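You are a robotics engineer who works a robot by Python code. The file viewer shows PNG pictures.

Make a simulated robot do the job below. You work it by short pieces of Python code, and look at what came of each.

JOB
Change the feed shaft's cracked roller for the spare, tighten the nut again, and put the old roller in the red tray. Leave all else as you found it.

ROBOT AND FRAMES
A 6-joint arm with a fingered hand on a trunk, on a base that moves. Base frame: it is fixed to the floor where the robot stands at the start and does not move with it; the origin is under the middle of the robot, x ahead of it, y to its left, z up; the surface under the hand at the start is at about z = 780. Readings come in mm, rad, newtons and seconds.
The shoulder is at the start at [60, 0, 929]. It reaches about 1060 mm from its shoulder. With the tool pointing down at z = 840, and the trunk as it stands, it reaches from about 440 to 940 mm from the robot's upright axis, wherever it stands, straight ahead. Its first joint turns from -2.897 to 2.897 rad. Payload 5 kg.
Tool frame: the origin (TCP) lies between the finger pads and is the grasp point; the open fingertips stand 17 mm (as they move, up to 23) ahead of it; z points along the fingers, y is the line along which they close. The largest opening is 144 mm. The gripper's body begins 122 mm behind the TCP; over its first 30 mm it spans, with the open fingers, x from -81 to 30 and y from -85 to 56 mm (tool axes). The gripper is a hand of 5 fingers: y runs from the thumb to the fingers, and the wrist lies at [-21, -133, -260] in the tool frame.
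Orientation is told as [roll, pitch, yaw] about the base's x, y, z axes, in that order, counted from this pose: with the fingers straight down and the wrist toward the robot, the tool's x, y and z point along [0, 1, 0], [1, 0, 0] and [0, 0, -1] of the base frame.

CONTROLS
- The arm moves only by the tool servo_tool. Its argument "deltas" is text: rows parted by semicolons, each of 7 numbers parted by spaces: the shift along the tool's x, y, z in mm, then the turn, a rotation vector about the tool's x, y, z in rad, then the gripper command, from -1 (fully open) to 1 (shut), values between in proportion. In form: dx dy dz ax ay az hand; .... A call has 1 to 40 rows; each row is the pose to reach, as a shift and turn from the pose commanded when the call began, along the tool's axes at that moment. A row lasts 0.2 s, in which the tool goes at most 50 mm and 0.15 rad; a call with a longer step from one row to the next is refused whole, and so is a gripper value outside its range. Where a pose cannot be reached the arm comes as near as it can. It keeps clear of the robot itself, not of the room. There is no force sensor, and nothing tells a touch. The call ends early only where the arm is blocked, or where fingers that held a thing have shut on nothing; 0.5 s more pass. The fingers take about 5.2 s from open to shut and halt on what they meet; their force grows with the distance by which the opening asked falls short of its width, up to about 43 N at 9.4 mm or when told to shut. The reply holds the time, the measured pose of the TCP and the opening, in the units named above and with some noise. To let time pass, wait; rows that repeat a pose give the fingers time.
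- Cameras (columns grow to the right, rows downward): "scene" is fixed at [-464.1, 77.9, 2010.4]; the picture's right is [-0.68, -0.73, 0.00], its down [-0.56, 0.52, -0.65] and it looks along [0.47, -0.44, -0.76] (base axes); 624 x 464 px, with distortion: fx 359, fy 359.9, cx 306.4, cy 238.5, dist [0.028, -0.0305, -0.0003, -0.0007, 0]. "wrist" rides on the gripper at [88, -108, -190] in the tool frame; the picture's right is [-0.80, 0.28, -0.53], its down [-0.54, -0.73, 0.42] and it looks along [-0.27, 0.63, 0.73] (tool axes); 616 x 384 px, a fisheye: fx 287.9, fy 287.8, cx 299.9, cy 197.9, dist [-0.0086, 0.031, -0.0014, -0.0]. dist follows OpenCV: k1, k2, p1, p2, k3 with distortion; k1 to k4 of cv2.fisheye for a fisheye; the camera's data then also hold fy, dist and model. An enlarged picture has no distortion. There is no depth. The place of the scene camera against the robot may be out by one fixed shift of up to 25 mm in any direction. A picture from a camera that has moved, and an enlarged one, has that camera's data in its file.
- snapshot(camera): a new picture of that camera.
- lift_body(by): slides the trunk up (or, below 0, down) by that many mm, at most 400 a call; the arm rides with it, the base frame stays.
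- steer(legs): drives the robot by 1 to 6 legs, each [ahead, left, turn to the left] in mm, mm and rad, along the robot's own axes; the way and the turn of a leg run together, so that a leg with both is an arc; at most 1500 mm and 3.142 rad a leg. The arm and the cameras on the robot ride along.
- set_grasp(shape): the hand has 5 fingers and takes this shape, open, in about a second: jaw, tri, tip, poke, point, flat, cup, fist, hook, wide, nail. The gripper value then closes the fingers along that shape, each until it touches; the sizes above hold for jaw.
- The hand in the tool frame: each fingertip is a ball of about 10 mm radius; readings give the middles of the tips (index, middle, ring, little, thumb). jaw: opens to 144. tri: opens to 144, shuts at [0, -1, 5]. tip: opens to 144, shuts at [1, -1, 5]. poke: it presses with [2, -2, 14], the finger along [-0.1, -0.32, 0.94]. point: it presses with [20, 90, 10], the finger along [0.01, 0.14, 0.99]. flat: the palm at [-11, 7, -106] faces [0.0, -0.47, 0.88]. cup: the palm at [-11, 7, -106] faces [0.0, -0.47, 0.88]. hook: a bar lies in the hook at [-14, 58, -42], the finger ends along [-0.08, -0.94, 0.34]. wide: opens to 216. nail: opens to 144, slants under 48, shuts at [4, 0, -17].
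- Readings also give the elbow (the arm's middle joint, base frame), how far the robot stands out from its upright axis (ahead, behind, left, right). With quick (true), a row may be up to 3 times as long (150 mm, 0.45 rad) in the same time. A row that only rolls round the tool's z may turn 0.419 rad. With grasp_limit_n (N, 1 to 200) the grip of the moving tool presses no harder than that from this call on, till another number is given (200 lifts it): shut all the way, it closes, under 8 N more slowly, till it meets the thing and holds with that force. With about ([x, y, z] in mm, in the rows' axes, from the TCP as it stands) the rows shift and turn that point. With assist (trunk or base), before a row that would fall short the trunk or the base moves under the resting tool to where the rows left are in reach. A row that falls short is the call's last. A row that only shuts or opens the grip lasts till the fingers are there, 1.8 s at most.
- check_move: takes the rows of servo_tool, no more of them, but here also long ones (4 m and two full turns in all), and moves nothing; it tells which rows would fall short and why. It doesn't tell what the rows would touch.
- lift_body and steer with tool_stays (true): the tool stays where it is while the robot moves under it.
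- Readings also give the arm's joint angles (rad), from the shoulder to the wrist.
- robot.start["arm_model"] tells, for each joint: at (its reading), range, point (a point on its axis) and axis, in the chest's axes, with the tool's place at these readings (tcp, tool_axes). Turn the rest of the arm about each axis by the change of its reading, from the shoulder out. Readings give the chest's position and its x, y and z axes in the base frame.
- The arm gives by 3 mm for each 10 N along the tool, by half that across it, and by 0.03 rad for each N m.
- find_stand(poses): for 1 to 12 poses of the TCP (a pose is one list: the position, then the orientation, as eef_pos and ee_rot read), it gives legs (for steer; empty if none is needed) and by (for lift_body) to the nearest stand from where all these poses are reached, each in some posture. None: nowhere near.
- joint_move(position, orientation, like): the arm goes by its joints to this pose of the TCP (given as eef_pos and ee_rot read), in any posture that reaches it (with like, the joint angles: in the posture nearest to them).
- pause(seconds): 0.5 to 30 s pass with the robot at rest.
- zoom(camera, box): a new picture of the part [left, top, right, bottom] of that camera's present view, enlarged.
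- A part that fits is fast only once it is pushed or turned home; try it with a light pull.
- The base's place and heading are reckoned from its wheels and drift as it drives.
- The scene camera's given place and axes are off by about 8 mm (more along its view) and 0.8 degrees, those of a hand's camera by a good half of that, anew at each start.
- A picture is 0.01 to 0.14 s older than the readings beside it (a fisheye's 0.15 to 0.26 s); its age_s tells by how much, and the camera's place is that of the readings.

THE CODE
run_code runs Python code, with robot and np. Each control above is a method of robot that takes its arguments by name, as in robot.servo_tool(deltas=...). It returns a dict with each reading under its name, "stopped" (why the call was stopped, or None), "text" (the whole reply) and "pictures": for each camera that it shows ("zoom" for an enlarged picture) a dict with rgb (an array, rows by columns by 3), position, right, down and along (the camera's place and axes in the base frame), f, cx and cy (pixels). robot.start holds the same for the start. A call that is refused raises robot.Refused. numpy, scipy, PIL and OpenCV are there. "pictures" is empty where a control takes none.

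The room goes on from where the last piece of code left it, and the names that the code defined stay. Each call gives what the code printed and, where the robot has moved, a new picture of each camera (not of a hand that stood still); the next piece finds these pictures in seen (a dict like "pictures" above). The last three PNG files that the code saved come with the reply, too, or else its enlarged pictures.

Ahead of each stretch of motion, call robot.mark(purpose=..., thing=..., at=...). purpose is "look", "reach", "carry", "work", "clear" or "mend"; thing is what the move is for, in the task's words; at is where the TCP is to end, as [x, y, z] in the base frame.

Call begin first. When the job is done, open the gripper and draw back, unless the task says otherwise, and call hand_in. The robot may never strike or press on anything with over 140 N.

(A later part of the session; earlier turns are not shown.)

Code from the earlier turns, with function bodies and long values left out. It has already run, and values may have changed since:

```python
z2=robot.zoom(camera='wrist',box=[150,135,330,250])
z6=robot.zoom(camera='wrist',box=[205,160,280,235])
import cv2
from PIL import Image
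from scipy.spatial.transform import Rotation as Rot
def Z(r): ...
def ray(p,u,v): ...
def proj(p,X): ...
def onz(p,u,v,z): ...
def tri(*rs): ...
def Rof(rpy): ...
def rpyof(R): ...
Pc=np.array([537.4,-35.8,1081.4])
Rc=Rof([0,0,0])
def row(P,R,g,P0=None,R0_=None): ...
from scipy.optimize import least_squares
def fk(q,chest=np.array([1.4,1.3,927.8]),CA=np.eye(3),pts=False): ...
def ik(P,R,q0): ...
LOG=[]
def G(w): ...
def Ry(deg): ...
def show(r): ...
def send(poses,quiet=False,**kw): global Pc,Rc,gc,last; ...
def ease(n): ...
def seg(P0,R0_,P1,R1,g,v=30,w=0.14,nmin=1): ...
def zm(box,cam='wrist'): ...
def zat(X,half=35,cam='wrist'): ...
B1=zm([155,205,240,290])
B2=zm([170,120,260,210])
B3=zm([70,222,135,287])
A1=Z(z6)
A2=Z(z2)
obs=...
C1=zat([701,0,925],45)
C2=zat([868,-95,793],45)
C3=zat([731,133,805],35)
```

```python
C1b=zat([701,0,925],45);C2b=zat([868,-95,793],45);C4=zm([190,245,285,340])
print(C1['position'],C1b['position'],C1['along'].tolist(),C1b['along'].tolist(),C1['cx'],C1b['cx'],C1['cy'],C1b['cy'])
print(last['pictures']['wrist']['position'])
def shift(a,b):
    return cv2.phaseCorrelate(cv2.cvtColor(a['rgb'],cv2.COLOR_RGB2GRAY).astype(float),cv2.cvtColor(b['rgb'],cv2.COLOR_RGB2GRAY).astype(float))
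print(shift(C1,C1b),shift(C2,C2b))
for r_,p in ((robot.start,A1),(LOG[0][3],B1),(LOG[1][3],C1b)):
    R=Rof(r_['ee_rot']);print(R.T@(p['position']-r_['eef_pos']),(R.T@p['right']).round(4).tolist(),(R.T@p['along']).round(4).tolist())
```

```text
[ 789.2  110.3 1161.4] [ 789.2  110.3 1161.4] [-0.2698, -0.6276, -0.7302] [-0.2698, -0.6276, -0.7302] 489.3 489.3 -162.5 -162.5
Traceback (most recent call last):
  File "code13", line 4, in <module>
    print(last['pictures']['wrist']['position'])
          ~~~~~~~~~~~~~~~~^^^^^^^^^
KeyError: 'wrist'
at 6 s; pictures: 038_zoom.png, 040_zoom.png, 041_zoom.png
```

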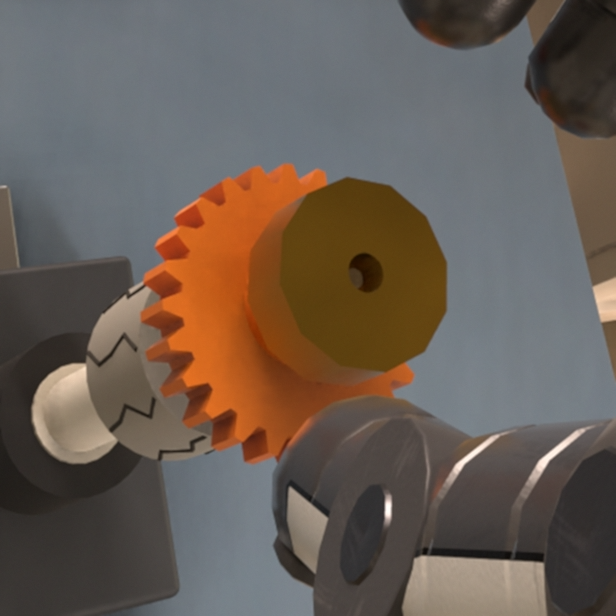

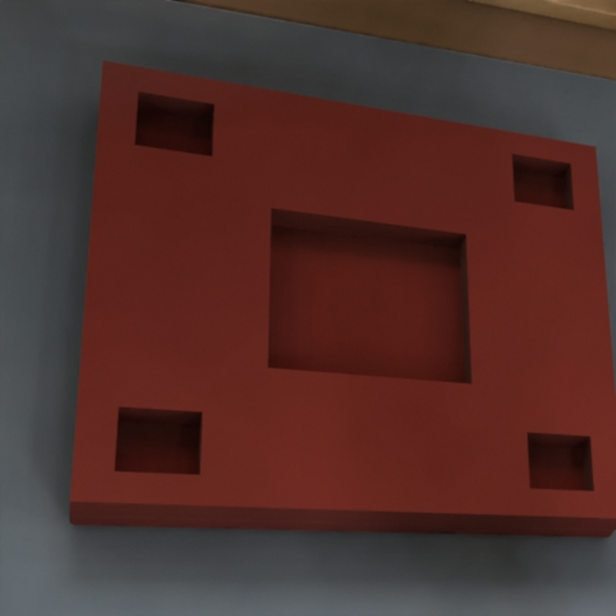

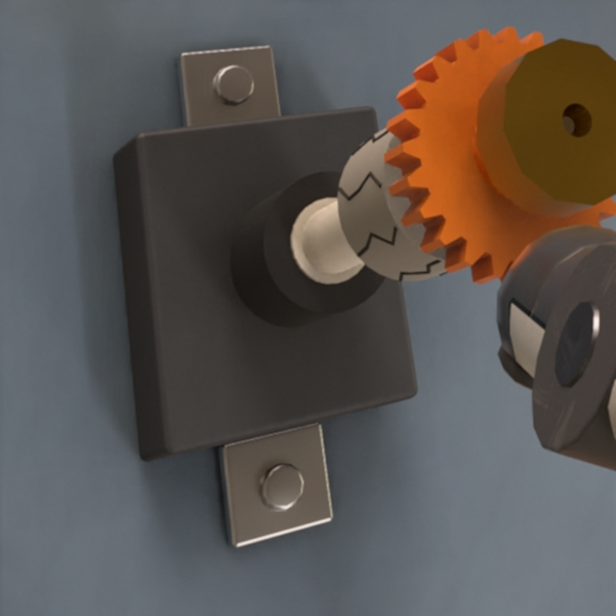

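```python
for r_,p in ((robot.start,A1),(LOG[0][3],B1),(LOG[1][3],C1b)):
    R=Rof(r_['ee_rot']);print(R.T@(p['position']-r_['eef_pos']),(R.T@p['right']).round(4).tolist(),(R.T@p['along']).round(4).tolist())
obs['nut'].append((C1,365.5,272.5));obs['spare'].append((C3,320,378.5));obs['screwL'].append((C4,284,486))
obs['tab1'].append((C4,234,546));obs['tab2'].append((C4,333,519))
obs['blk2'].append((C3,133,213));obs['blk3'].append((C3,450,124));obs['blk4'].append((C3,466,498))
obs['pl1'].append((C2,268,367));obs['pl2'].append((C2,271.5,208.5));obs['pl4'].append((C2,471.5,383))
obs['plA'].append((C2,114.5,471));obs['plB'].append((C2,594,491))
obs['pl3']=[(B2,461,306),(C2,466,234)]
obs['plC']=[(A2,533,226),(B2,336,93),(C2,138.5,92)]
obs['plD']=[(A2,580,350),(B2,581,321),(C2,571,163)]
obs['screwR']=[(A2,355,383),(C4,235,82)]
def camR(p): 
    M=np.stack([p['right'],p['down'],p['along']],1);u,s,vt=np.linalg.svd(M);return u@vt
def corr(p,x):
    M=camR(p);q=dict(p);q['position']=p['position']+M@x[:3];M2=M@Rot.from_rotvec(x[3:6]).as_matrix()
    q['right'],q['down'],q['along']=M2.T;return q
def BA(obs,verbose=True):
    keys=list(obs);X0=np.array([tri(*[ray(*o) for o in obs[k]])[0] for k in keys])
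    def f(x):
        res=[x[:3]/3.,x[3:6]/0.006]
        for i,k in enumerate(keys):
            for p,u,v in obs[k]:
                res.append((proj(corr(p,x),x[6+3*i:9+3*i])-[u,v])/0.8)
        return np.concatenate(res)
    s=least_squares(f,np.r_[np.zeros(6),X0.ravel()],loss='soft_l1',x_scale='jac')
    C=np.linalg.inv(s.jac.T@s.jac);sd=np.sqrt(np.diag(C))
    if verbose:
        print('he',s.x[:3],np.degrees(s.x[3:6]),sd[:3],np.degrees(sd[3:6]),'rms',np.sqrt(np.mean(s.fun[6:]**2))*.8)
        for i,k in enumerate(keys): print(k,s.x[6+3*i:9+3*i],sd[6+3*i:9+3*i],[tuple((proj(corr(p,s.x),s.x[6+3*i:9+3*i])-[u,v]).round(1).tolist()) for p,u,v in obs[k]])
    return s.x[:6],{k:s.x[6+3*i:9+3*i] for i,k in enumerate(keys)}
HE,PT=BA(obs)
```

```text
[  87.808 -108.212 -189.7  ] [-0.7955, 0.2825, -0.536] [-0.2695, 0.6272, 0.7308]
[  88.407 -108.716 -189.427] [-0.7961, 0.2855, -0.5335] [-0.2665, 0.6261, 0.7329]
[  87.974 -107.36  -189.685] [-0.7945, 0.2843, -0.5365] [-0.2689, 0.6273, 0.7307]
he [-9.536 -6.582 -0.488] [-0.783  1.332  0.156] [2.657 2.224 3.003] [0.164 0.201 0.192] rms 2.2024534878620807
nut [705.72   -0.528 938.43 ] [0.708 0.48  4.197] [(0.6, 0.6), (-2.8, -0.4), (0.3, 0.1)]
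spare [737.996 130.267 806.924] [1.309 0.875 4.402] [(-0.5, 4.0), (-0.1, -0.8), (0.2, 0.1)]
screwL [678.932  38.078 782.622] [0.831 0.515 4.347] [(0.3, 0.5), (-3.8, -0.0), (0.4, -0.6)]
tab1 [683.148  52.406 778.389] [0.902 0.566 4.371] [(-0.4, 0.7), (-4.5, -0.3), (0.6, -0.7)]
tab2 [663.773  39.084 778.968] [0.836 0.682 4.325] [(0.8, -0.4), (-2.1, 0.8), (0.2, -3.0)]
blk1 [739.367 168.561 788.522] [1.639 0.978 4.593] [(1.6, 0.3), (-0.2, 0.1)]
blk2 [775.984 118.753 780.954] [1.269 0.954 4.494] [(-0.5, 5.5), (2.7, -1.0), (-0.1, 1.0)]
blk3 [733.877  90.941 783.31 ] [1.131 0.74  4.426] [(-0.6, 3.9), (-0.1, -1.1), (0.2, 0.2)]
blk4 [700.115 141.152 781.794] [1.327 0.824 4.407] [(0.2, 3.9), (-5.2, -0.4), (0.4, -0.3)]
pl1 [873.492 -73.992 798.926] [0.881 1.085 4.427] [(-1.1, -1.4), (3.2, 0.2), (-0.3, 0.2)]
pl2 [ 897.171 -111.47   801.053] [0.971 1.215 4.432] [(-0.9, -1.3), (2.6, 0.2), (-0.3, 0.2)]
pl4 [834.59  -98.756 798.913] [0.717 0.929 4.387] [(-0.5, -2.1), (0.6, 0.4), (-0.3, -0.1)]
plA [882.807 -33.874 796.668] [1.048 1.417 4.414] [(-0.0, 0.5), (3.8, -0.9), (-0.3, 2.4)]
plB [794.047 -89.911 798.23 ] [0.586 0.762 4.369] [(-1.5, -3.1), (0.4, 0.5), (-0.2, -0.3)]
pl3 [ 858.325 -135.361  802.186] [0.812 1.043 4.37 ] [(0.4, -0.2), (-0.1, 0.4)]
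plC [ 935.949 -118.331  804.054] [1.183 1.537 4.433] [(14.9, -0.8), (2.7, 0.0), (-0.5, 1.1)]
plD [ 849.223 -175.413  802.981] [0.826 1.25  4.391] [(-2.1, -3.9), (0.3, 1.0), (-0.1, -0.6)]
screwR [731.72  -39.963 784.053] [0.572 0.578 4.296] [(-0.3, -0.1), (0.0, -0.1)]
at 6 s; pictures: none, as the robot has not moved
```

```python
obs['plC']=obs['plC'][1:]
MT=camR(dict(right=np.array([-0.7954,0.2841,-0.5353]),along=np.array([-0.2683,0.6269,0.7315]),down=np.cross([-0.2683,0.6269,0.7315],[-0.7954,0.2841,-0.5353])))
CT=np.array([88.06,-108.1,-189.6])
def toolof(p):
    R=camR(p)@MT.T; return p['position']-R@CT,R
def vid(p): return tuple(np.round(p['position'],1).tolist())
def corr2(p,x,y):
    P,_=toolof(p);q=corr(p,x);D=Rot.from_rotvec(y[3:6]).as_matrix()
    q['position']=P+y[:3]+D@(q['position']-P)
    for k in ('right','down','along'): q[k]=D@q[k]
    return q
def BA2(obs,extra=None,sp=0.3,sr=0.0015,verbose=True):
    keys=list(obs);X0=np.array([tri(*[ray(*o) for o in obs[k]])[0] for k in keys])
    vs=list(dict.fromkeys(vid(o[0]) for k in keys for o in obs[k]));n0=6+6*len(vs)
    def f(x):
        res=[x[:3]/3.,x[3:6]/0.006]
        for j in range(len(vs)): res+= [x[6+6*j:9+6*j]/sp,x[9+6*j:12+6*j]/sr]
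        X={k:x[n0+3*i:n0+3+3*i] for i,k in enumerate(keys)}
        for k in keys:
            for p,u,v in obs[k]:
                j=vs.index(vid(p))
                res.append((proj(corr2(p,x,x[6+6*j:12+6*j]),X[k])-[u,v])/0.8)
        for pre in ('pl','blk','screw','tab'):
            zs=np.array([X[k][2] for k in keys if k.startswith(pre)]);res.append((zs-zs.mean())/0.2)
        res.append(((X['screwL']+X['screwR'])/2-X['nut'])[:2]/0.3)
        if extra: res+=extra(X)
        return np.concatenate(res)
    s=least_squares(f,np.r_[np.zeros(n0),X0.ravel()],loss='soft_l1',f_scale=2,x_scale='jac')
    C=np.linalg.inv(s.jac.T@s.jac);sd=np.sqrt(np.diag(C));x=s.x
    if verbose:
        print('he',x[:3],np.degrees(x[3:6]),sd[:3],np.degrees(sd[3:6]),'cost',s.cost)
        for j in range(len(vs)): print(vs[j],x[6+6*j:9+6*j],np.degrees(x[9+6*j:12+6*j]))
        for i,k in enumerate(keys): print(k,x[n0+3*i:n0+3+3*i],sd[n0+3*i:n0+3+3*i],[tuple((proj(corr2(p,x,x[6+6*vs.index(vid(p)):]),x[n0+3*i:n0+3+3*i])-[u,v]).round(1).tolist()) for p,u,v in obs[k]])
    return x[:6],{k:x[n0+3*i:n0+3+3*i] for i,k in enumerate(keys)},{vs[j]:x[6+6*j:12+6*j] for j in range(len(vs))}
HE,PT,VC=BA2(obs)
for p in (A1,B1,C1): P,R=toolof(p);print(P,np.degrees(rpyof(R)))
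S1=zat([701,0,950],25,'scene')
```

```text
he [-5.31  -1.494 -1.788] [-0.365  0.332 -0.505] [2.627 2.07  2.779] [0.198 0.185 0.262] cost 36.31013643705219
(429.3, 52.1, 1271.3) [ 0.037 -0.186 -0.007] [-0.02  -0.013 -0.025]
(614.3, 121.2, 1234.7) [0.027 0.487 0.051] [ 0.003 -0.    -0.282]
(789.2, 110.3, 1161.4) [-0.064 -0.213 -0.044] [0.02  0.031 0.624]
nut [702.743   1.088 935.571] [0.84  0.816 4.012] [(0.4, 0.2), (-1.4, -0.2), (0.3, -0.2)]
spare [732.694 135.064 806.495] [1.679 1.592 4.436] [(-0.4, -0.4), (0.3, 0.0), (-0.1, 0.0)]
screwL [675.212  40.357 776.856] [1.049 1.006 4.437] [(0.2, 0.5), (0.1, 0.2), (-0.2, -0.0)]
tab1 [679.214  55.102 773.544] [1.139 1.086 4.452] [(-0.4, -0.1), (-0.5, -0.3), (0.5, -0.3)]
tab2 [659.893  41.527 773.618] [1.047 1.012 4.451] [(0.2, -1.0), (0.6, 1.0), (-0.8, -0.1)]
blk1 [735.729 174.552 780.542] [1.915 1.777 4.479] [(0.6, -0.6), (-0.0, 0.3)]
blk2 [771.265 124.805 780.518] [1.731 1.606 4.478] [(-0.4, 0.4), (0.4, -1.0), (0.2, 0.6)]
blk3 [729.616  95.627 780.599] [1.457 1.362 4.475] [(-0.8, 0.9), (0.4, -0.4), (-0.1, 0.2)]
blk4 [694.449 145.042 780.605] [1.673 1.584 4.476] [(0.7, 0.6), (-0.8, 0.3), (0.0, -0.4)]
pl1 [877.296 -70.993 787.193] [1.542 1.503 4.401] [(-0.6, -0.4), (0.1, 0.3), (-0.0, -0.3)]
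pl2 [ 903.453 -110.114  787.201] [1.697 1.665 4.401] [(0.2, 0.6), (-0.1, -0.2), (-0.0, 0.1)]
pl4 [837.768 -97.489 787.178] [1.296 1.286 4.399] [(0.4, -0.2), (-0.4, 0.2), (0.2, -0.2)]
plA [885.335 -28.912 787.107] [1.639 1.584 4.401] [(0.3, -0.1), (-0.3, -1.3), (0.7, 0.4)]
plB [795.745 -89.013 787.192] [1.06  1.065 4.399] [(-0.8, -1.0), (0.4, 0.5), (-0.2, -0.4)]
pl3 [ 864.096 -136.622  787.2  ] [1.476 1.482 4.401] [(0.3, 0.0), (-0.2, 0.2)]
plC [ 945.474 -118.327  787.204] [1.966 1.922 4.402] [(0.3, 0.1), (-0.2, 0.1)]
plD [ 855.879 -178.554  787.236] [1.493 1.529 4.399] [(-0.1, 0.3), (0.5, 0.2), (-0.6, 0.2)]
screwR [730.758 -37.831 776.78 ] [0.837 0.792 4.439] [(0.2, -0.2), (0.3, 0.0)]
[ 537.551  -36.098 1081.85 ] [-0.031 -0.054 -0.019]
[ 629.359  -16.474 1044.417] [  0.273   0.141 -44.758]
[701.108   2.128 971.856] [  0.208  -0.198 -90.381]
at 6 s; pictures: 043_zoom.png
```

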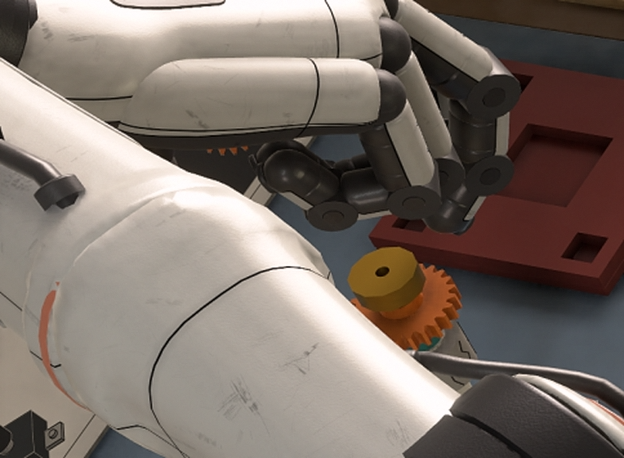

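```python
def shift(a,b):
    return cv2.phaseCorrelate(cv2.cvtColor(a['rgb'],cv2.COLOR_RGB2GRAY).astype(float),cv2.cvtColor(b['rgb'],cv2.COLOR_RGB2GRAY).astype(float))
r=robot.pause(seconds=0.6);show(r)
C4b=zm([190,245,285,340])
P,R=toolof(C4b);print(P,np.degrees(rpyof(R)),shift(C4,C4b),C4['cx'],C4b['cx'])
```

```text
t 6.2 pos [701.1, 2.8, 971.8] rot [  0.06  -0.06 -90.18] w 50.9 stopped None
 tips [[12.8, 34.9, 4.7], [-13.2, 34.6, 6.2], [-34.8, -10.2, -78.7], [-52.1, -12.4, -87.2], [0.1, -36.1, 3.8]] 
 q [-0.215, 0.559, 0.0, 1.045, -1.328, 2.059, 1.075] chest [0.5, 1.1, 929.2] base [6.3, -2.4, -0.002]
[700.83    2.052 972.054] [  0.167  -0.163 -90.191] ((0.6467547239524265, 0.7467792956450694), 0.24002106268424064) 683.3 683.3
at 6 s; pictures: scene, wrist, 045_zoom.png
```

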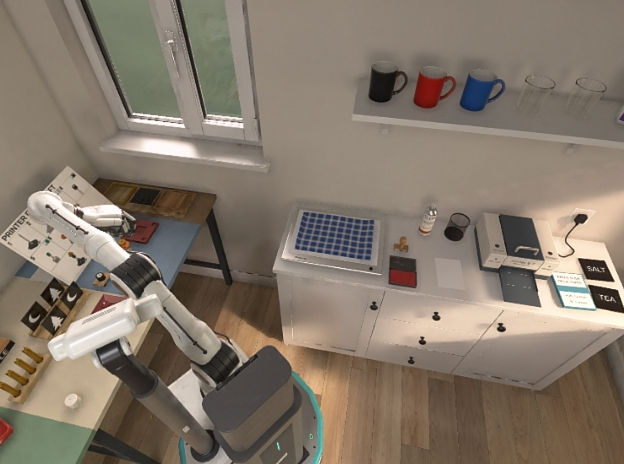

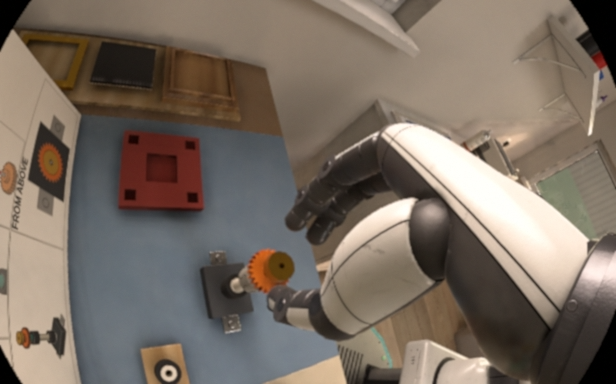

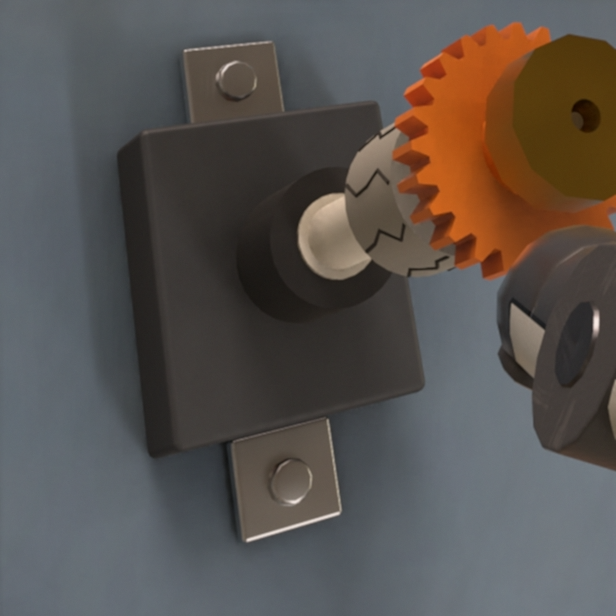

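```python
D1=zat([701,0,925],45);D2=zat([868,-95,793],45);D3=zat([731,133,805],35);D4=C4b
def transfer(pa,uv,pb,half=14,search=30):
    a=cv2.cvtColor(pa['rgb'],cv2.COLOR_RGB2GRAY).astype(np.float32);b=cv2.cvtColor(pb['rgb'],cv2.COLOR_RGB2GRAY).astype(np.float32)
    g=((uv[0]-pa['cx'])/pa['f']*pb['f']+pb['cx'],(uv[1]-pa['cy'])/pa['f']*pb['f']+pb['cy'])
    T=cv2.getRectSubPix(a,(2*half+1,)*2,tuple(map(float,uv)));S=cv2.getRectSubPix(b,(2*(half+search)+1,)*2,tuple(map(float,g)))
    m=cv2.matchTemplate(S,T,cv2.TM_CCOEFF_NORMED);j,i=np.unravel_index(m.argmax(),m.shape)
    sub=lambda l,c,r:0.5*(l-r)/(l-2*c+r)
    di=sub(*m[j,i-1:i+2]) if 0<i<2*search else 0;dj=sub(*m[j-1:j+2,i]) if 0<j<2*search else 0
    return g[0]+i+di-search,g[1]+j+dj-search,m.max()
mp={id(C1):D1,id(C2):D2,id(C3):D3,id(C4):D4}
obs2={}
for k,v in obs.items():
    obs2[k]=[]
    for p,u,w in v:
        if id(p) in mp:
            a,b,s=transfer(p,(u,w),mp[id(p)]);print(k,u,w,round(a,1),round(b,1),round(s,2));obs2[k].append((mp[id(p)],a,b))
        else: obs2[k].append((p,u,w))
LOOSE={vid(B1)}
def BA2(obs,extra=None,sp=0.3,sr=0.0012,verbose=True):
    keys=list(obs);X0=np.array([tri(*[ray(*o) for o in obs[k]])[0] for k in keys])
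    vs=list(dict.fromkeys(vid(o[0]) for k in keys for o in obs[k]));n0=6+6*len(vs)
    def f(x):
        res=[x[:3]/3.,x[3:6]/0.006]
        for j in range(len(vs)):
            m=4 if vs[j] in LOOSE else 1
            res+= [x[6+6*j:9+6*j]/sp/m,x[9+6*j:12+6*j]/sr/m]
        X={k:x[n0+3*i:n0+3+3*i] for i,k in enumerate(keys)};cache={}
        for k in keys:
            for p,u,v in obs[k]:
                if id(p) not in cache:
                    j=vs.index(vid(p));cache[id(p)]=corr2(p,x,x[6+6*j:12+6*j])
                res.append((proj(cache[id(p)],X[k])-[u,v])/0.8)
        for pre in ('pl','blk','screw','tab'):
            zs=np.array([X[k][2] for k in keys if k.startswith(pre)]);res.append((zs-zs.mean())/0.2)
        res.append(((X['screwL']+X['screwR'])/2-X['nut'])[:2]/0.3)
        if extra: res+=extra(X)
        return np.concatenate(res)
    s=least_squares(f,np.r_[np.zeros(n0),X0.ravel()],loss='soft_l1',f_scale=2,x_scale='jac')
    C=np.linalg.inv(s.jac.T@s.jac);sd=np.sqrt(np.diag(C));x=s.x
    if verbose:
        print('he',x[:3],np.degrees(x[3:6]),sd[:3],np.degrees(sd[3:6]),'cost',s.cost)
        for j in range(len(vs)): print(vs[j],x[6+6*j:9+6*j],np.degrees(x[9+6*j:12+6*j]))
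        for i,k in enumerate(keys): print(k,x[n0+3*i:n0+3+3*i],sd[n0+3*i:n0+3+3*i],[tuple((proj(corr2(p,x,x[6+6*vs.index(vid(p)):]),x[n0+3*i:n0+3+3*i])-[u,v]).round(1).tolist()) for p,u,v in obs[k]])
    return x[:6],{k:x[n0+3*i:n0+3+3*i] for i,k in enumerate(keys)},{vs[j]:x[6+6*j:12+6*j] for j in range(len(vs))}
HE,PT,VC=BA2(obs2)
HE,PT,VC=BA2(obs2,extra=lambda X:[np.array([(X['tab1'][2]-782)/2.])])
```

```text
nut 365.5 272.5 375.6 267.6 0.99
spare 320 378.5 344.0 381.4 0.96
screwL 284 486 292.6 480.5 0.98
tab1 234 546 243.6 540.9 0.99
tab2 333 519 341.8 512.9 0.99
blk2 133 213 155.4 219.7 1.0
blk3 450 124 469.2 126.8 0.99
blk4 466 498 491.1 496.1 0.99
pl1 268 367 262.8 366.2 0.99
pl2 271.5 208.5 263.8 206.0 0.99
pl4 471.5 383 467.6 380.2 1.0
plA 114.5 471 109.9 472.8 0.99
plB 594 491 592.6 487.6 0.99
pl3 466 234 460.0 229.9 1.0
plC 138.5 92 127.5 89.6 1.0
plD 571 163 564.5 157.2 0.99
screwR 235 82 237.8 77.8 0.99
he [-0.632 -2.032  0.694] [-0.366  0.154 -0.647] [2.31  2.135 2.669] [0.221 0.187 0.29 ] cost 19.313781402481446
(429.3, 52.1, 1271.3) [ 0.024 -0.012  0.012] [-0.014 -0.002  0.055]
(614.3, 121.2, 1234.7) [-0.293  1.096  0.505] [-0.142  0.016 -0.085]
(788.7, 110.4, 1161.6) [-0.005 -0.05  -0.043] [ 0.022  0.002 -0.046]
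nut [700.112  -0.401 942.17 ] [0.824 0.851 3.532] [(0.2, -0.0), (-0.5, 0.0), (0.0, -0.2)]
spare [728.526 131.32  815.482] [1.694 1.681 3.979] [(-0.7, -0.3), (0.2, -0.0), (-0.0, -0.0)]
screwL [672.781  37.853 785.786] [1.04  1.014 4.017] [(0.3, 0.9), (0.3, 0.2), (-0.4, 0.3)]
tab1 [676.601  52.38  782.7  ] [1.135 1.1   4.028] [(-0.2, 0.2), (-0.2, -0.4), (0.4, 0.1)]
tab2 [657.737  38.935 782.763] [1.041 1.005 4.027] [(0.5, -0.8), (0.7, 0.8), (-0.8, 0.2)]
blk1 [731.193 170.048 790.074] [1.949 1.89  4.038] [(0.4, -0.5), (0.0, 0.2)]
blk2 [766.359 121.539 790.037] [1.744 1.713 4.036] [(-0.7, 0.2), (0.2, -1.1), (0.3, 0.3)]
blk3 [725.744  92.614 790.106] [1.463 1.431 4.034] [(-0.8, 0.7), (0.3, -0.6), (-0.0, 0.3)]
blk4 [690.856 140.79  790.156] [1.696 1.649 4.035] [(0.7, 0.9), (-0.4, 0.3), (-0.2, -0.2)]
pl1 [872.661 -70.616 794.575] [1.604 1.659 3.975] [(-0.7, -0.5), (-0.1, 0.5), (0.0, -0.5)]
pl2 [ 898.77  -109.026  794.561] [1.777 1.831 3.975] [(0.3, 0.4), (-0.2, -0.3), (0.2, 0.1)]
pl4 [833.913 -96.996 794.57 ] [1.349 1.414 3.974] [(0.4, -0.1), (-0.5, 0.4), (0.1, -0.4)]
plA [880.249 -29.065 794.493] [1.696 1.748 3.975] [(0.0, -0.1), (-0.7, -1.0), (0.8, 0.0)]
plB [792.374 -88.942 794.614] [1.094 1.161 3.973] [(-0.8, -0.6), (0.4, 1.1), (-0.5, -0.6)]
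pl3 [ 860.162 -135.424  794.578] [1.551 1.621 3.975] [(0.2, 0.0), (-0.2, 0.1)]
plC [ 940.302 -116.796  794.553] [2.06  2.11  3.976] [(0.0, -0.3), (0.1, 0.2)]
plD [ 852.368 -176.795  794.603] [1.581 1.655 3.973] [(0.2, 0.2), (0.4, 0.2), (-0.5, 0.2)]
screwR [727.992 -38.496 785.675] [0.826 0.832 4.019] [(0.3, -0.5), (0.4, 0.1)]
he [-0.915 -1.832  0.821] [-0.362  0.156 -0.647] [1.438 1.699 2.548] [0.219 0.186 0.289] cost 19.325883413320422
(429.3, 52.1, 1271.3) [ 0.022 -0.012  0.019] [-0.014 -0.003  0.055]
(614.3, 121.2, 1234.7) [-0.291  1.078  0.523] [-0.141  0.015 -0.085]
(788.7, 110.4, 1161.6) [-0.004 -0.049 -0.054] [ 0.023  0.002 -0.046]
nut [700.137  -0.345 941.69 ] [0.807 0.772 1.728] [(0.2, -0.0), (-0.5, 0.0), (0.0, -0.2)]
spare [728.571 131.454 814.934] [1.666 1.446 1.87 ] [(-0.7, -0.3), (0.2, -0.0), (-0.0, -0.0)]
screwL [672.795  37.931 785.232] [1.035 0.884 1.867] [(0.3, 0.9), (0.3, 0.2), (-0.4, 0.3)]
tab1 [676.617  52.465 782.138] [1.129 0.956 1.793] [(-0.2, 0.2), (-0.2, -0.4), (0.4, 0.1)]
tab2 [657.742  39.012 782.202] [1.039 0.875 1.809] [(0.5, -0.8), (0.7, 0.8), (-0.8, 0.2)]
blk1 [731.239 170.202 789.517] [1.923 1.614 1.873] [(0.4, -0.5), (0.0, 0.2)]
blk2 [766.427 121.667 789.479] [1.687 1.505 1.868] [(-0.7, 0.2), (0.2, -1.1), (0.3, 0.3)]
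blk3 [725.789  92.724 789.549] [1.434 1.246 1.866] [(-0.9, 0.7), (0.3, -0.6), (-0.0, 0.3)]
blk4 [690.88  140.927 789.599] [1.686 1.396 1.866] [(0.7, 0.9), (-0.5, 0.3), (-0.2, -0.3)]
pl1 [872.793 -70.598 794.032] [1.362 1.651 1.902] [(-0.7, -0.5), (-0.1, 0.5), (0.0, -0.5)]
pl2 [ 898.919 -109.031  794.018] [1.499 1.826 1.905] [(0.3, 0.4), (-0.2, -0.3), (0.2, 0.1)]
pl4 [834.024 -96.994 794.026] [1.151 1.41  1.9  ] [(0.4, -0.1), (-0.5, 0.4), (0.1, -0.4)]
plA [880.385 -29.023 793.949] [1.457 1.722 1.902] [(0.1, -0.1), (-0.7, -1.0), (0.8, 0.0)]
plB [792.46  -88.936 794.071] [0.948 1.157 1.899] [(-0.8, -0.6), (0.4, 1.1), (-0.5, -0.6)]
pl3 [ 860.289 -135.447  794.034] [1.321 1.611 1.905] [(0.2, 0.0), (-0.2, 0.1)]
plC [ 940.476 -116.807  794.01 ] [1.733 2.103 1.907] [(0.0, -0.3), (0.1, 0.2)]
plD [ 852.491 -176.843  794.06 ] [1.37  1.624 1.904] [(0.2, 0.2), (0.4, 0.2), (-0.5, 0.2)]
screwR [728.038 -38.463 785.121] [0.771 0.805 1.875] [(0.3, -0.5), (0.4, 0.1)]
at 6 s; pictures: 048_zoom.png, 050_zoom.png, 052_zoom.png
```

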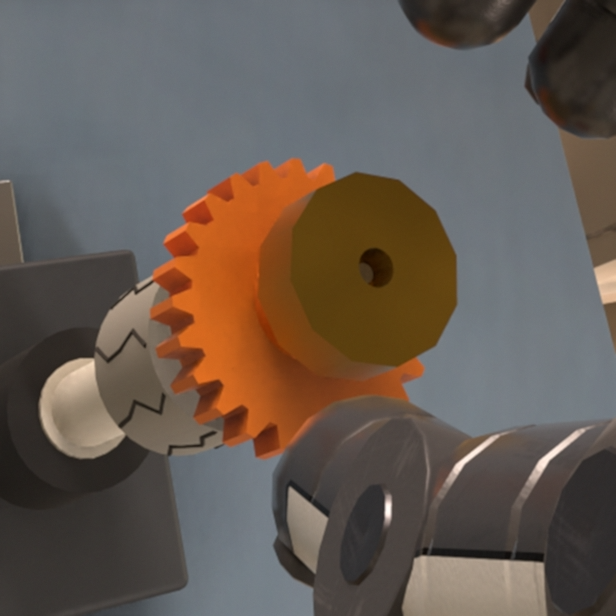

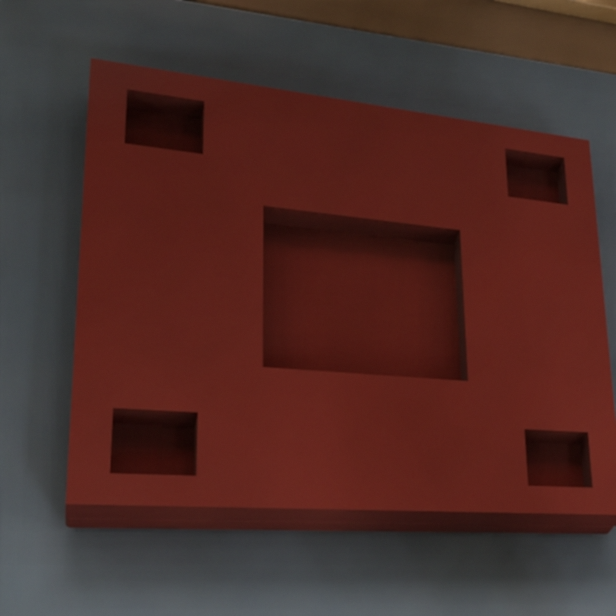

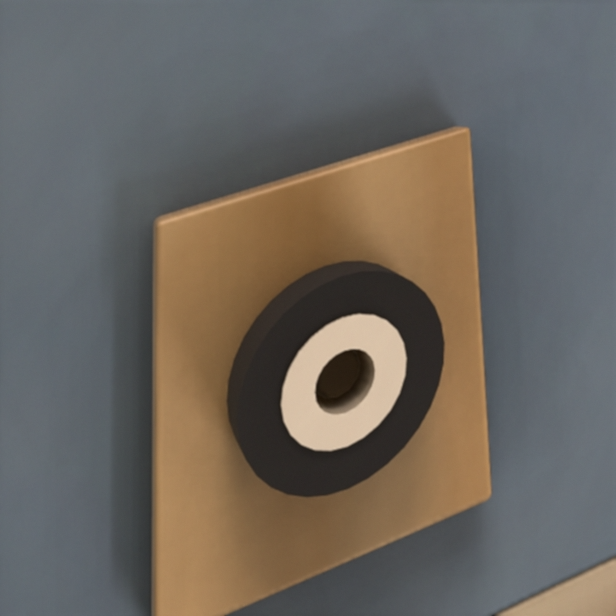

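```python
def cc(p): return corr(p,HE)
AX=np.array([700.1,-0.35])
def circ(c,r,n=72,a0=0):
    a=np.radians(a0)+np.arange(n+1)*2*np.pi/n;return np.c_[c[0]+r*np.cos(a),c[1]+r*np.sin(a),np.full(n+1,c[2])]
def overlay(p,curves,name,s=2,pc=None):
    im=cv2.resize(p['rgb'],None,fx=s,fy=s,interpolation=cv2.INTER_CUBIC);q=cc(p) if pc is None else pc
    cols=[(0,255,0),(0,255,255),(255,0,255),(255,255,0),(0,0,255),(255,255,255)]
    for i,c in enumerate(curves):
        uv=(np.atleast_2d(proj(q,c))+.5)*s-.5
        cv2.polylines(im,[np.round(uv*16).astype(np.int32)],False,cols[i%6],1,cv2.LINE_AA,4)
    Image.fromarray(im).save(name)
q=cc(D1);c=onz(q,375.6,267.6,941.7)
for u,v in [(357,172),(400,180),(437,210),(456,254),(456,302),(434,345),(397,367),(351,361),(312,328),(291,280),(293,229),(319,189)]:
    d=onz(q,u,v,941.7)-c;print(round(np.hypot(*d[:2]),2),round(np.degrees(np.arctan2(d[1],d[0]))%30,1),end='; ')
def ball(p,tip,r=10):
    P,R=toolof(p);c=P+R@np.array(tip);d=c-cc(p)['position'];d/=np.linalg.norm(d);e1=np.cross(d,[0,0,1]);e1/=np.linalg.norm(e1);e2=np.cross(d,e1)
    a=np.linspace(0,2*np.pi,60);return c+r*(np.outer(np.cos(a),e1)+np.outer(np.sin(a),e2))
M=[circ([*AX,941.7],14),circ([*AX,929.7],14),circ([*AX,921.7],22),circ([*AX,913.7],22),circ([*AX,894],16),circ([*AX,870],16)]
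overlay(D1,M+[ball(D1,r['fingertips'][i]) for i in (0,1,4)],'o1.png')
overlay(A1,M+[circ([*AX,832],16),circ([*AX,808],16)],'o2.png')
```

```text
13.94 4.8; 14.06 5.0; 14.29 5.2; 14.02 6.9; 13.81 7.6; 13.78 5.7; 13.98 6.2; 13.95 5.8; 13.79 5.6; 13.77 5.8; 13.78 5.7; 13.75 4.2;
at 6 s; pictures: o1.png, o2.png
```

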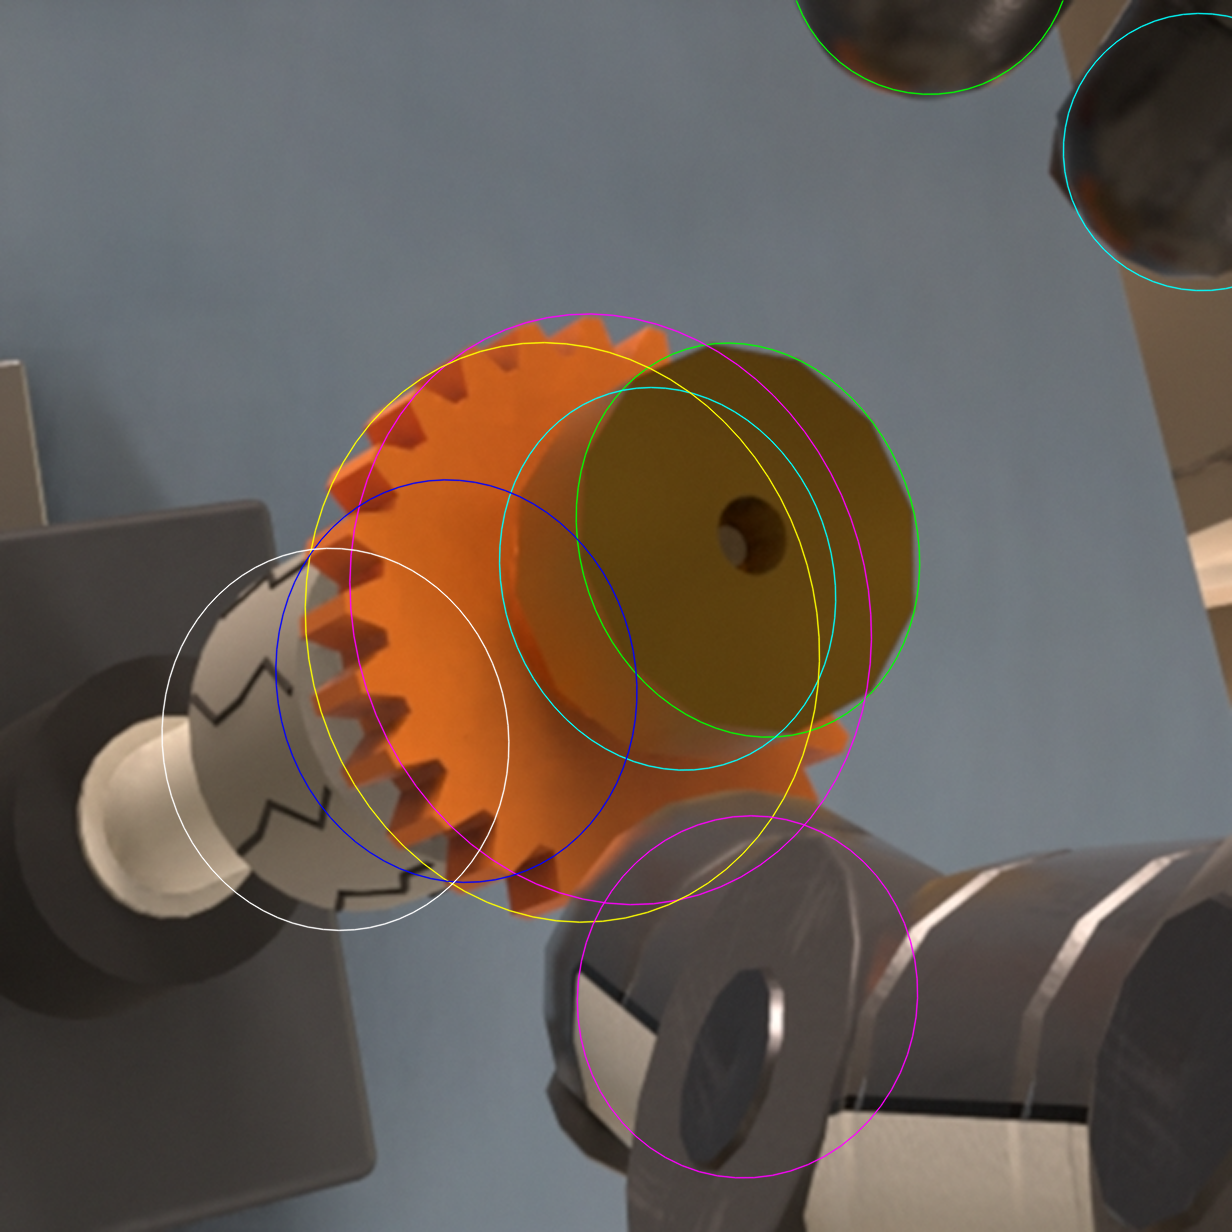

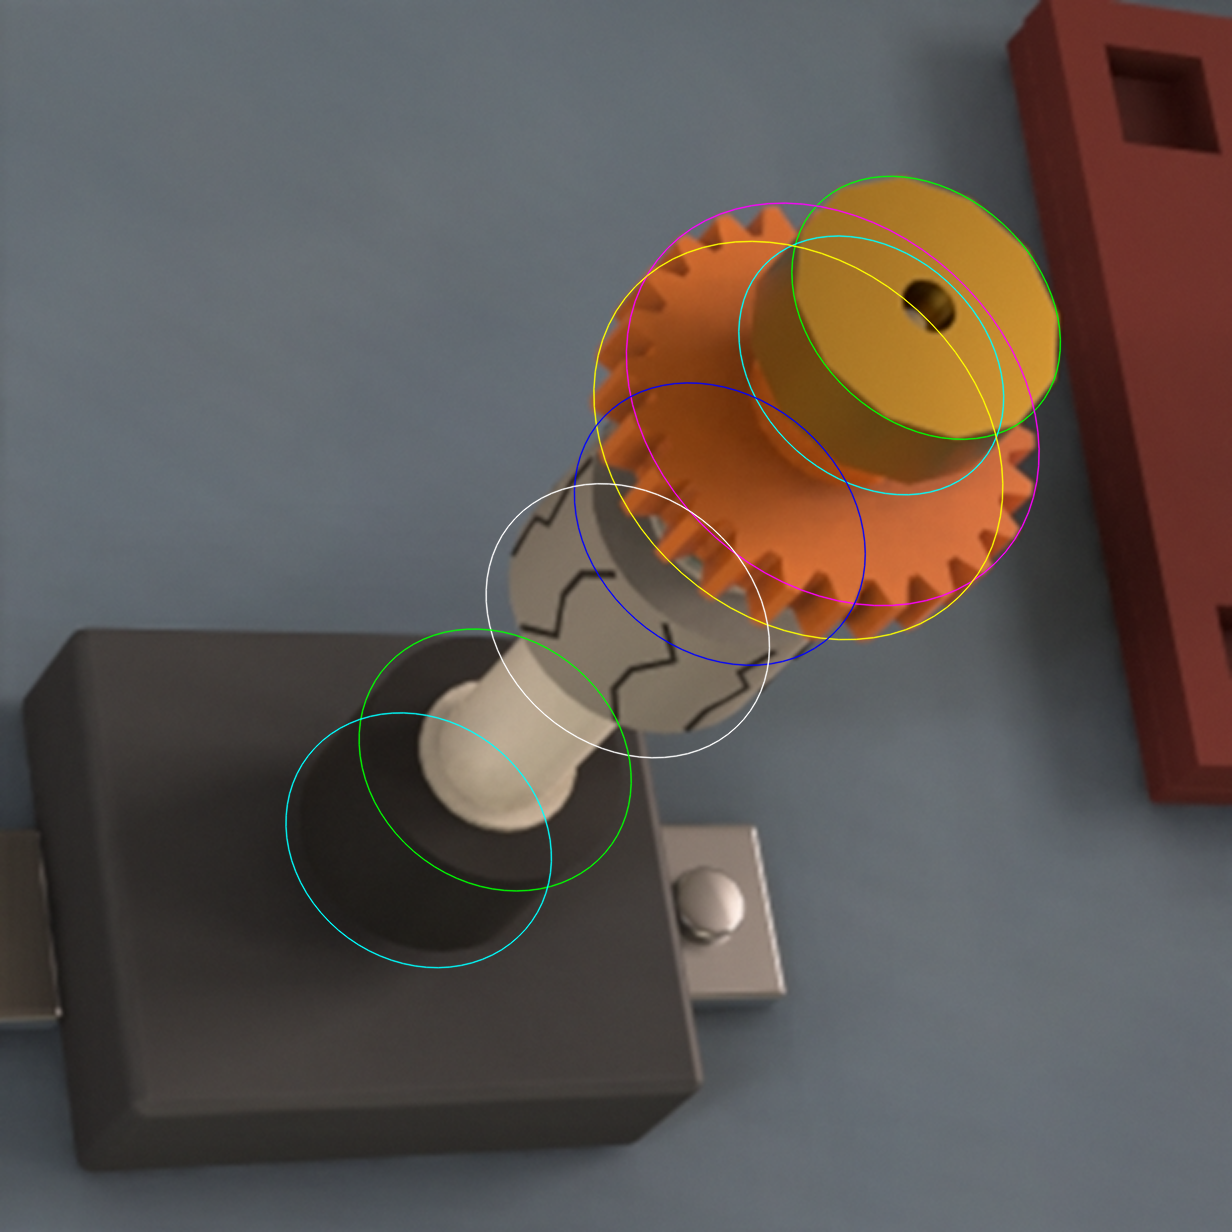

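```python
OFFN=np.array([0,1.4,0])
def tcp_for(c,z,yaw,off): 
    return np.array([c[0],c[1],z])-Ry(yaw)@np.array(off)
Y0=-99.4
P=tcp_for(AX,941.2,Y0,OFFN)
robot.mark(purpose='reach',thing='nut',at=P.tolist())
ps=seg(Pc,Rc,P,Ry(Y0),G(44),v=10)
r=send(ps+[ps[-1]])
def look(X,half=40):
    p=zat(X,half);P,R=toolof(p);print('cam tool',P,np.degrees(rpyof(R)).round(2));return p
E1=look([*AX,935])
overlay(E1,[circ([*AX,941.7],14,12,5.6),circ([*AX,931.7],14,12,5.6)]+[ball(E1,r['fingertips'][i]) for i in (0,1,4)],'o1.png',s=1.5)
```

```text
t 7.5 pos [700.9, 0.7, 940.6] rot [ -0.29  -0.06 -99.29] w 43.5 stopped None
 tips [[11.7, 31.9, 5.2], [-13.4, 31.8, 6.0], [-35.4, -9.5, -77.9], [-51.6, -11.8, -88.0], [0.1, -33.0, 3.6]] 
 q [-0.208, 0.639, 0.0, 0.995, -1.358, 2.164, 1.154] chest [0.6, 1.1, 929.2] base [6.3, -2.4, -0.002]
 cmd [700.329   1.031 941.2  ] [  0.    0.  -99.4]
cam tool [701.138   0.951 940.694] [ -0.22   0.08 -99.37]
at 8 s; pictures: scene, wrist, o1.png
```

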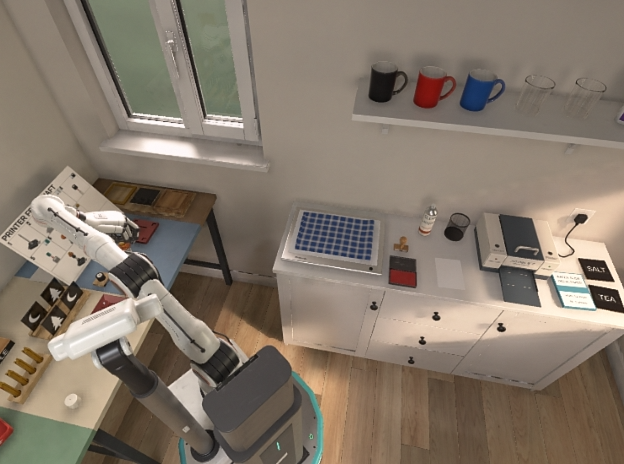

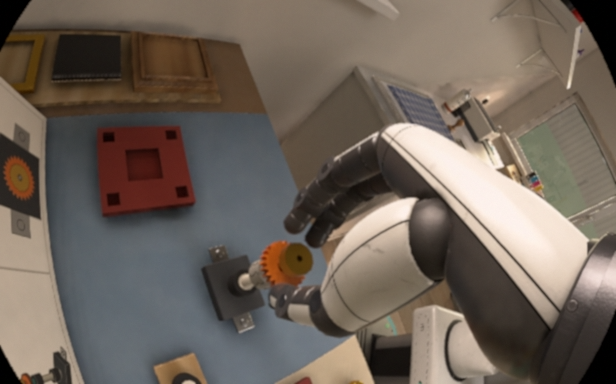

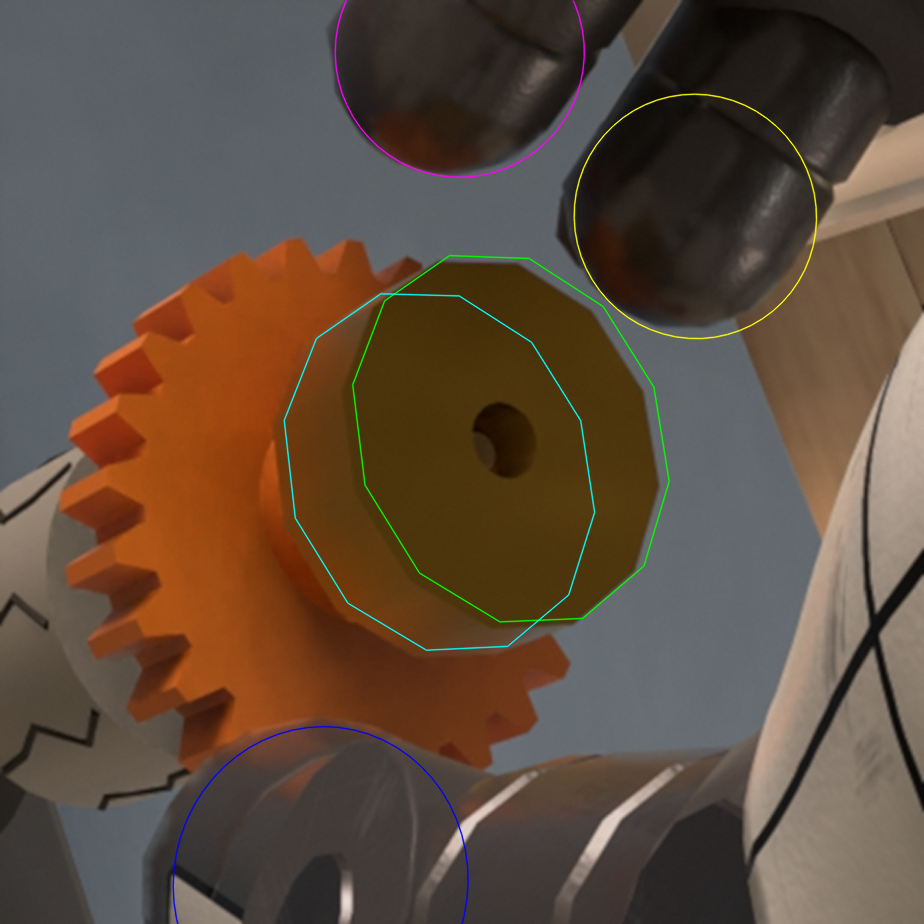

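```python
robot.mark(purpose='work',thing='nut',at=Pc.tolist())
r=send([(Pc,Rc,1.0)],grasp_limit_n=25)
E2=look([*AX,935])
overlay(E2,[circ([*AX,941.7],14,12,5.6),circ([*AX,931.7],14,12,5.6)]+[ball(E2,r['fingertips'][i]) for i in (0,1,4)],'o1.png',s=1.5)
```

```text
t 9.4 pos [701.1, 0.7, 940.3] rot [ -0.29  -0.11 -99.29] w 18.8 stopped None
 tips [[11.7, 18.5, 5.0], [-13.9, 18.0, 6.1], [-34.9, -10.3, -84.6], [-51.8, -10.8, -93.2], [-0.6, -21.3, 4.4]] 
 q [-0.208, 0.639, 0.0, 0.995, -1.36, 2.164, 1.152] chest [0.7, 1.1, 929.2] base [6.3, -2.4, -0.002]
 cmd [700.329   1.031 941.2  ] [  0.    0.  -99.4]
cam tool [701.361   0.951 940.527] [ -0.23   0.02 -99.31]
at 9 s; pictures: scene, wrist, o1.png
```

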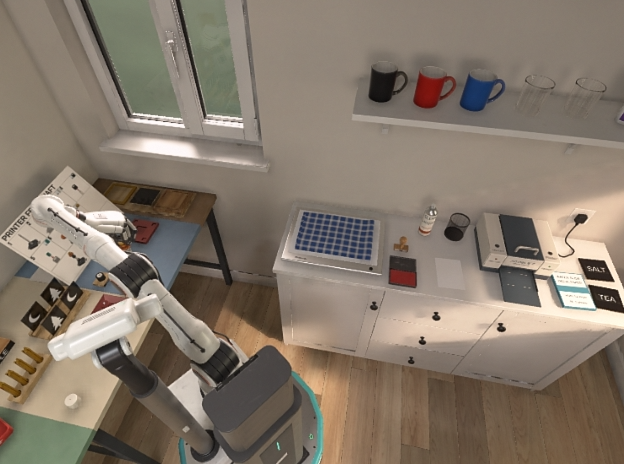

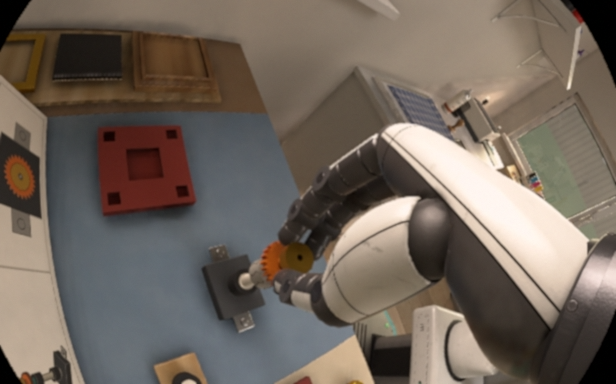

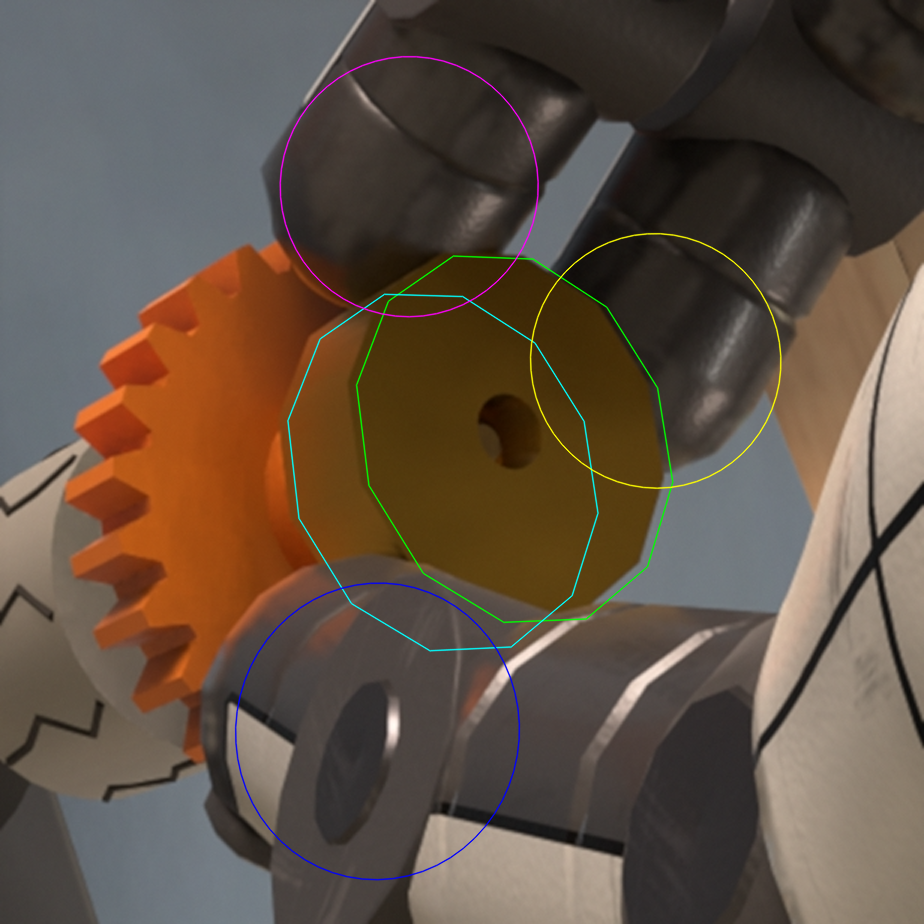

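```python
def turn(y0,y1,z0,z1,g,off,c=None,w=0.145):
    c=AX if c is None else c
    n=int(np.ceil(1.25*abs(np.radians(y1-y0))/w))
    return [(tcp_for(c,z0+(z1-z0)*s,y0+(y1-y0)*s,off),Ry(y0+(y1-y0)*s),g) for s in ease(n)]
OFFN=np.array([-0.7,1.2,0])
ps=turn(Y0,Y0+45,941.2,941.3,1.0,OFFN,w=0.12)
robot.mark(purpose='work',thing='nut',at=ps[-1][0].tolist())
r=send(ps+[ps[-1]])
E3=look([*AX,935])
overlay(E3,[circ([*AX,941.7],14,12,5.6+45),circ([*AX,931.7],14,12,5.6+45)],'o1.png',s=1.5)
```

```text
t 11.6 pos [698.2, -0.8, 940.3] rot [ -0.06  -0.06 -54.77] w 16.4 stopped None
 tips [[11.7, 18.5, 5.0], [-12.4, 15.0, 5.4], [-35.2, -6.7, -93.4], [-53.0, -7.0, -99.9], [1.3, -20.4, 3.7]] 
 q [-0.176, 0.302, 0.0, 1.492, -1.025, 1.333, 0.977] chest [0.2, 0.9, 929.1] base [6.3, -2.4, -0.002]
 cmd [699.971   1.033 941.3  ] [  0.    0.  -54.4]
cam tool [697.233  -0.561 940.93 ] [ -0.01  -0.17 -54.81]
at 12 s; pictures: scene, wrist, o1.png
```

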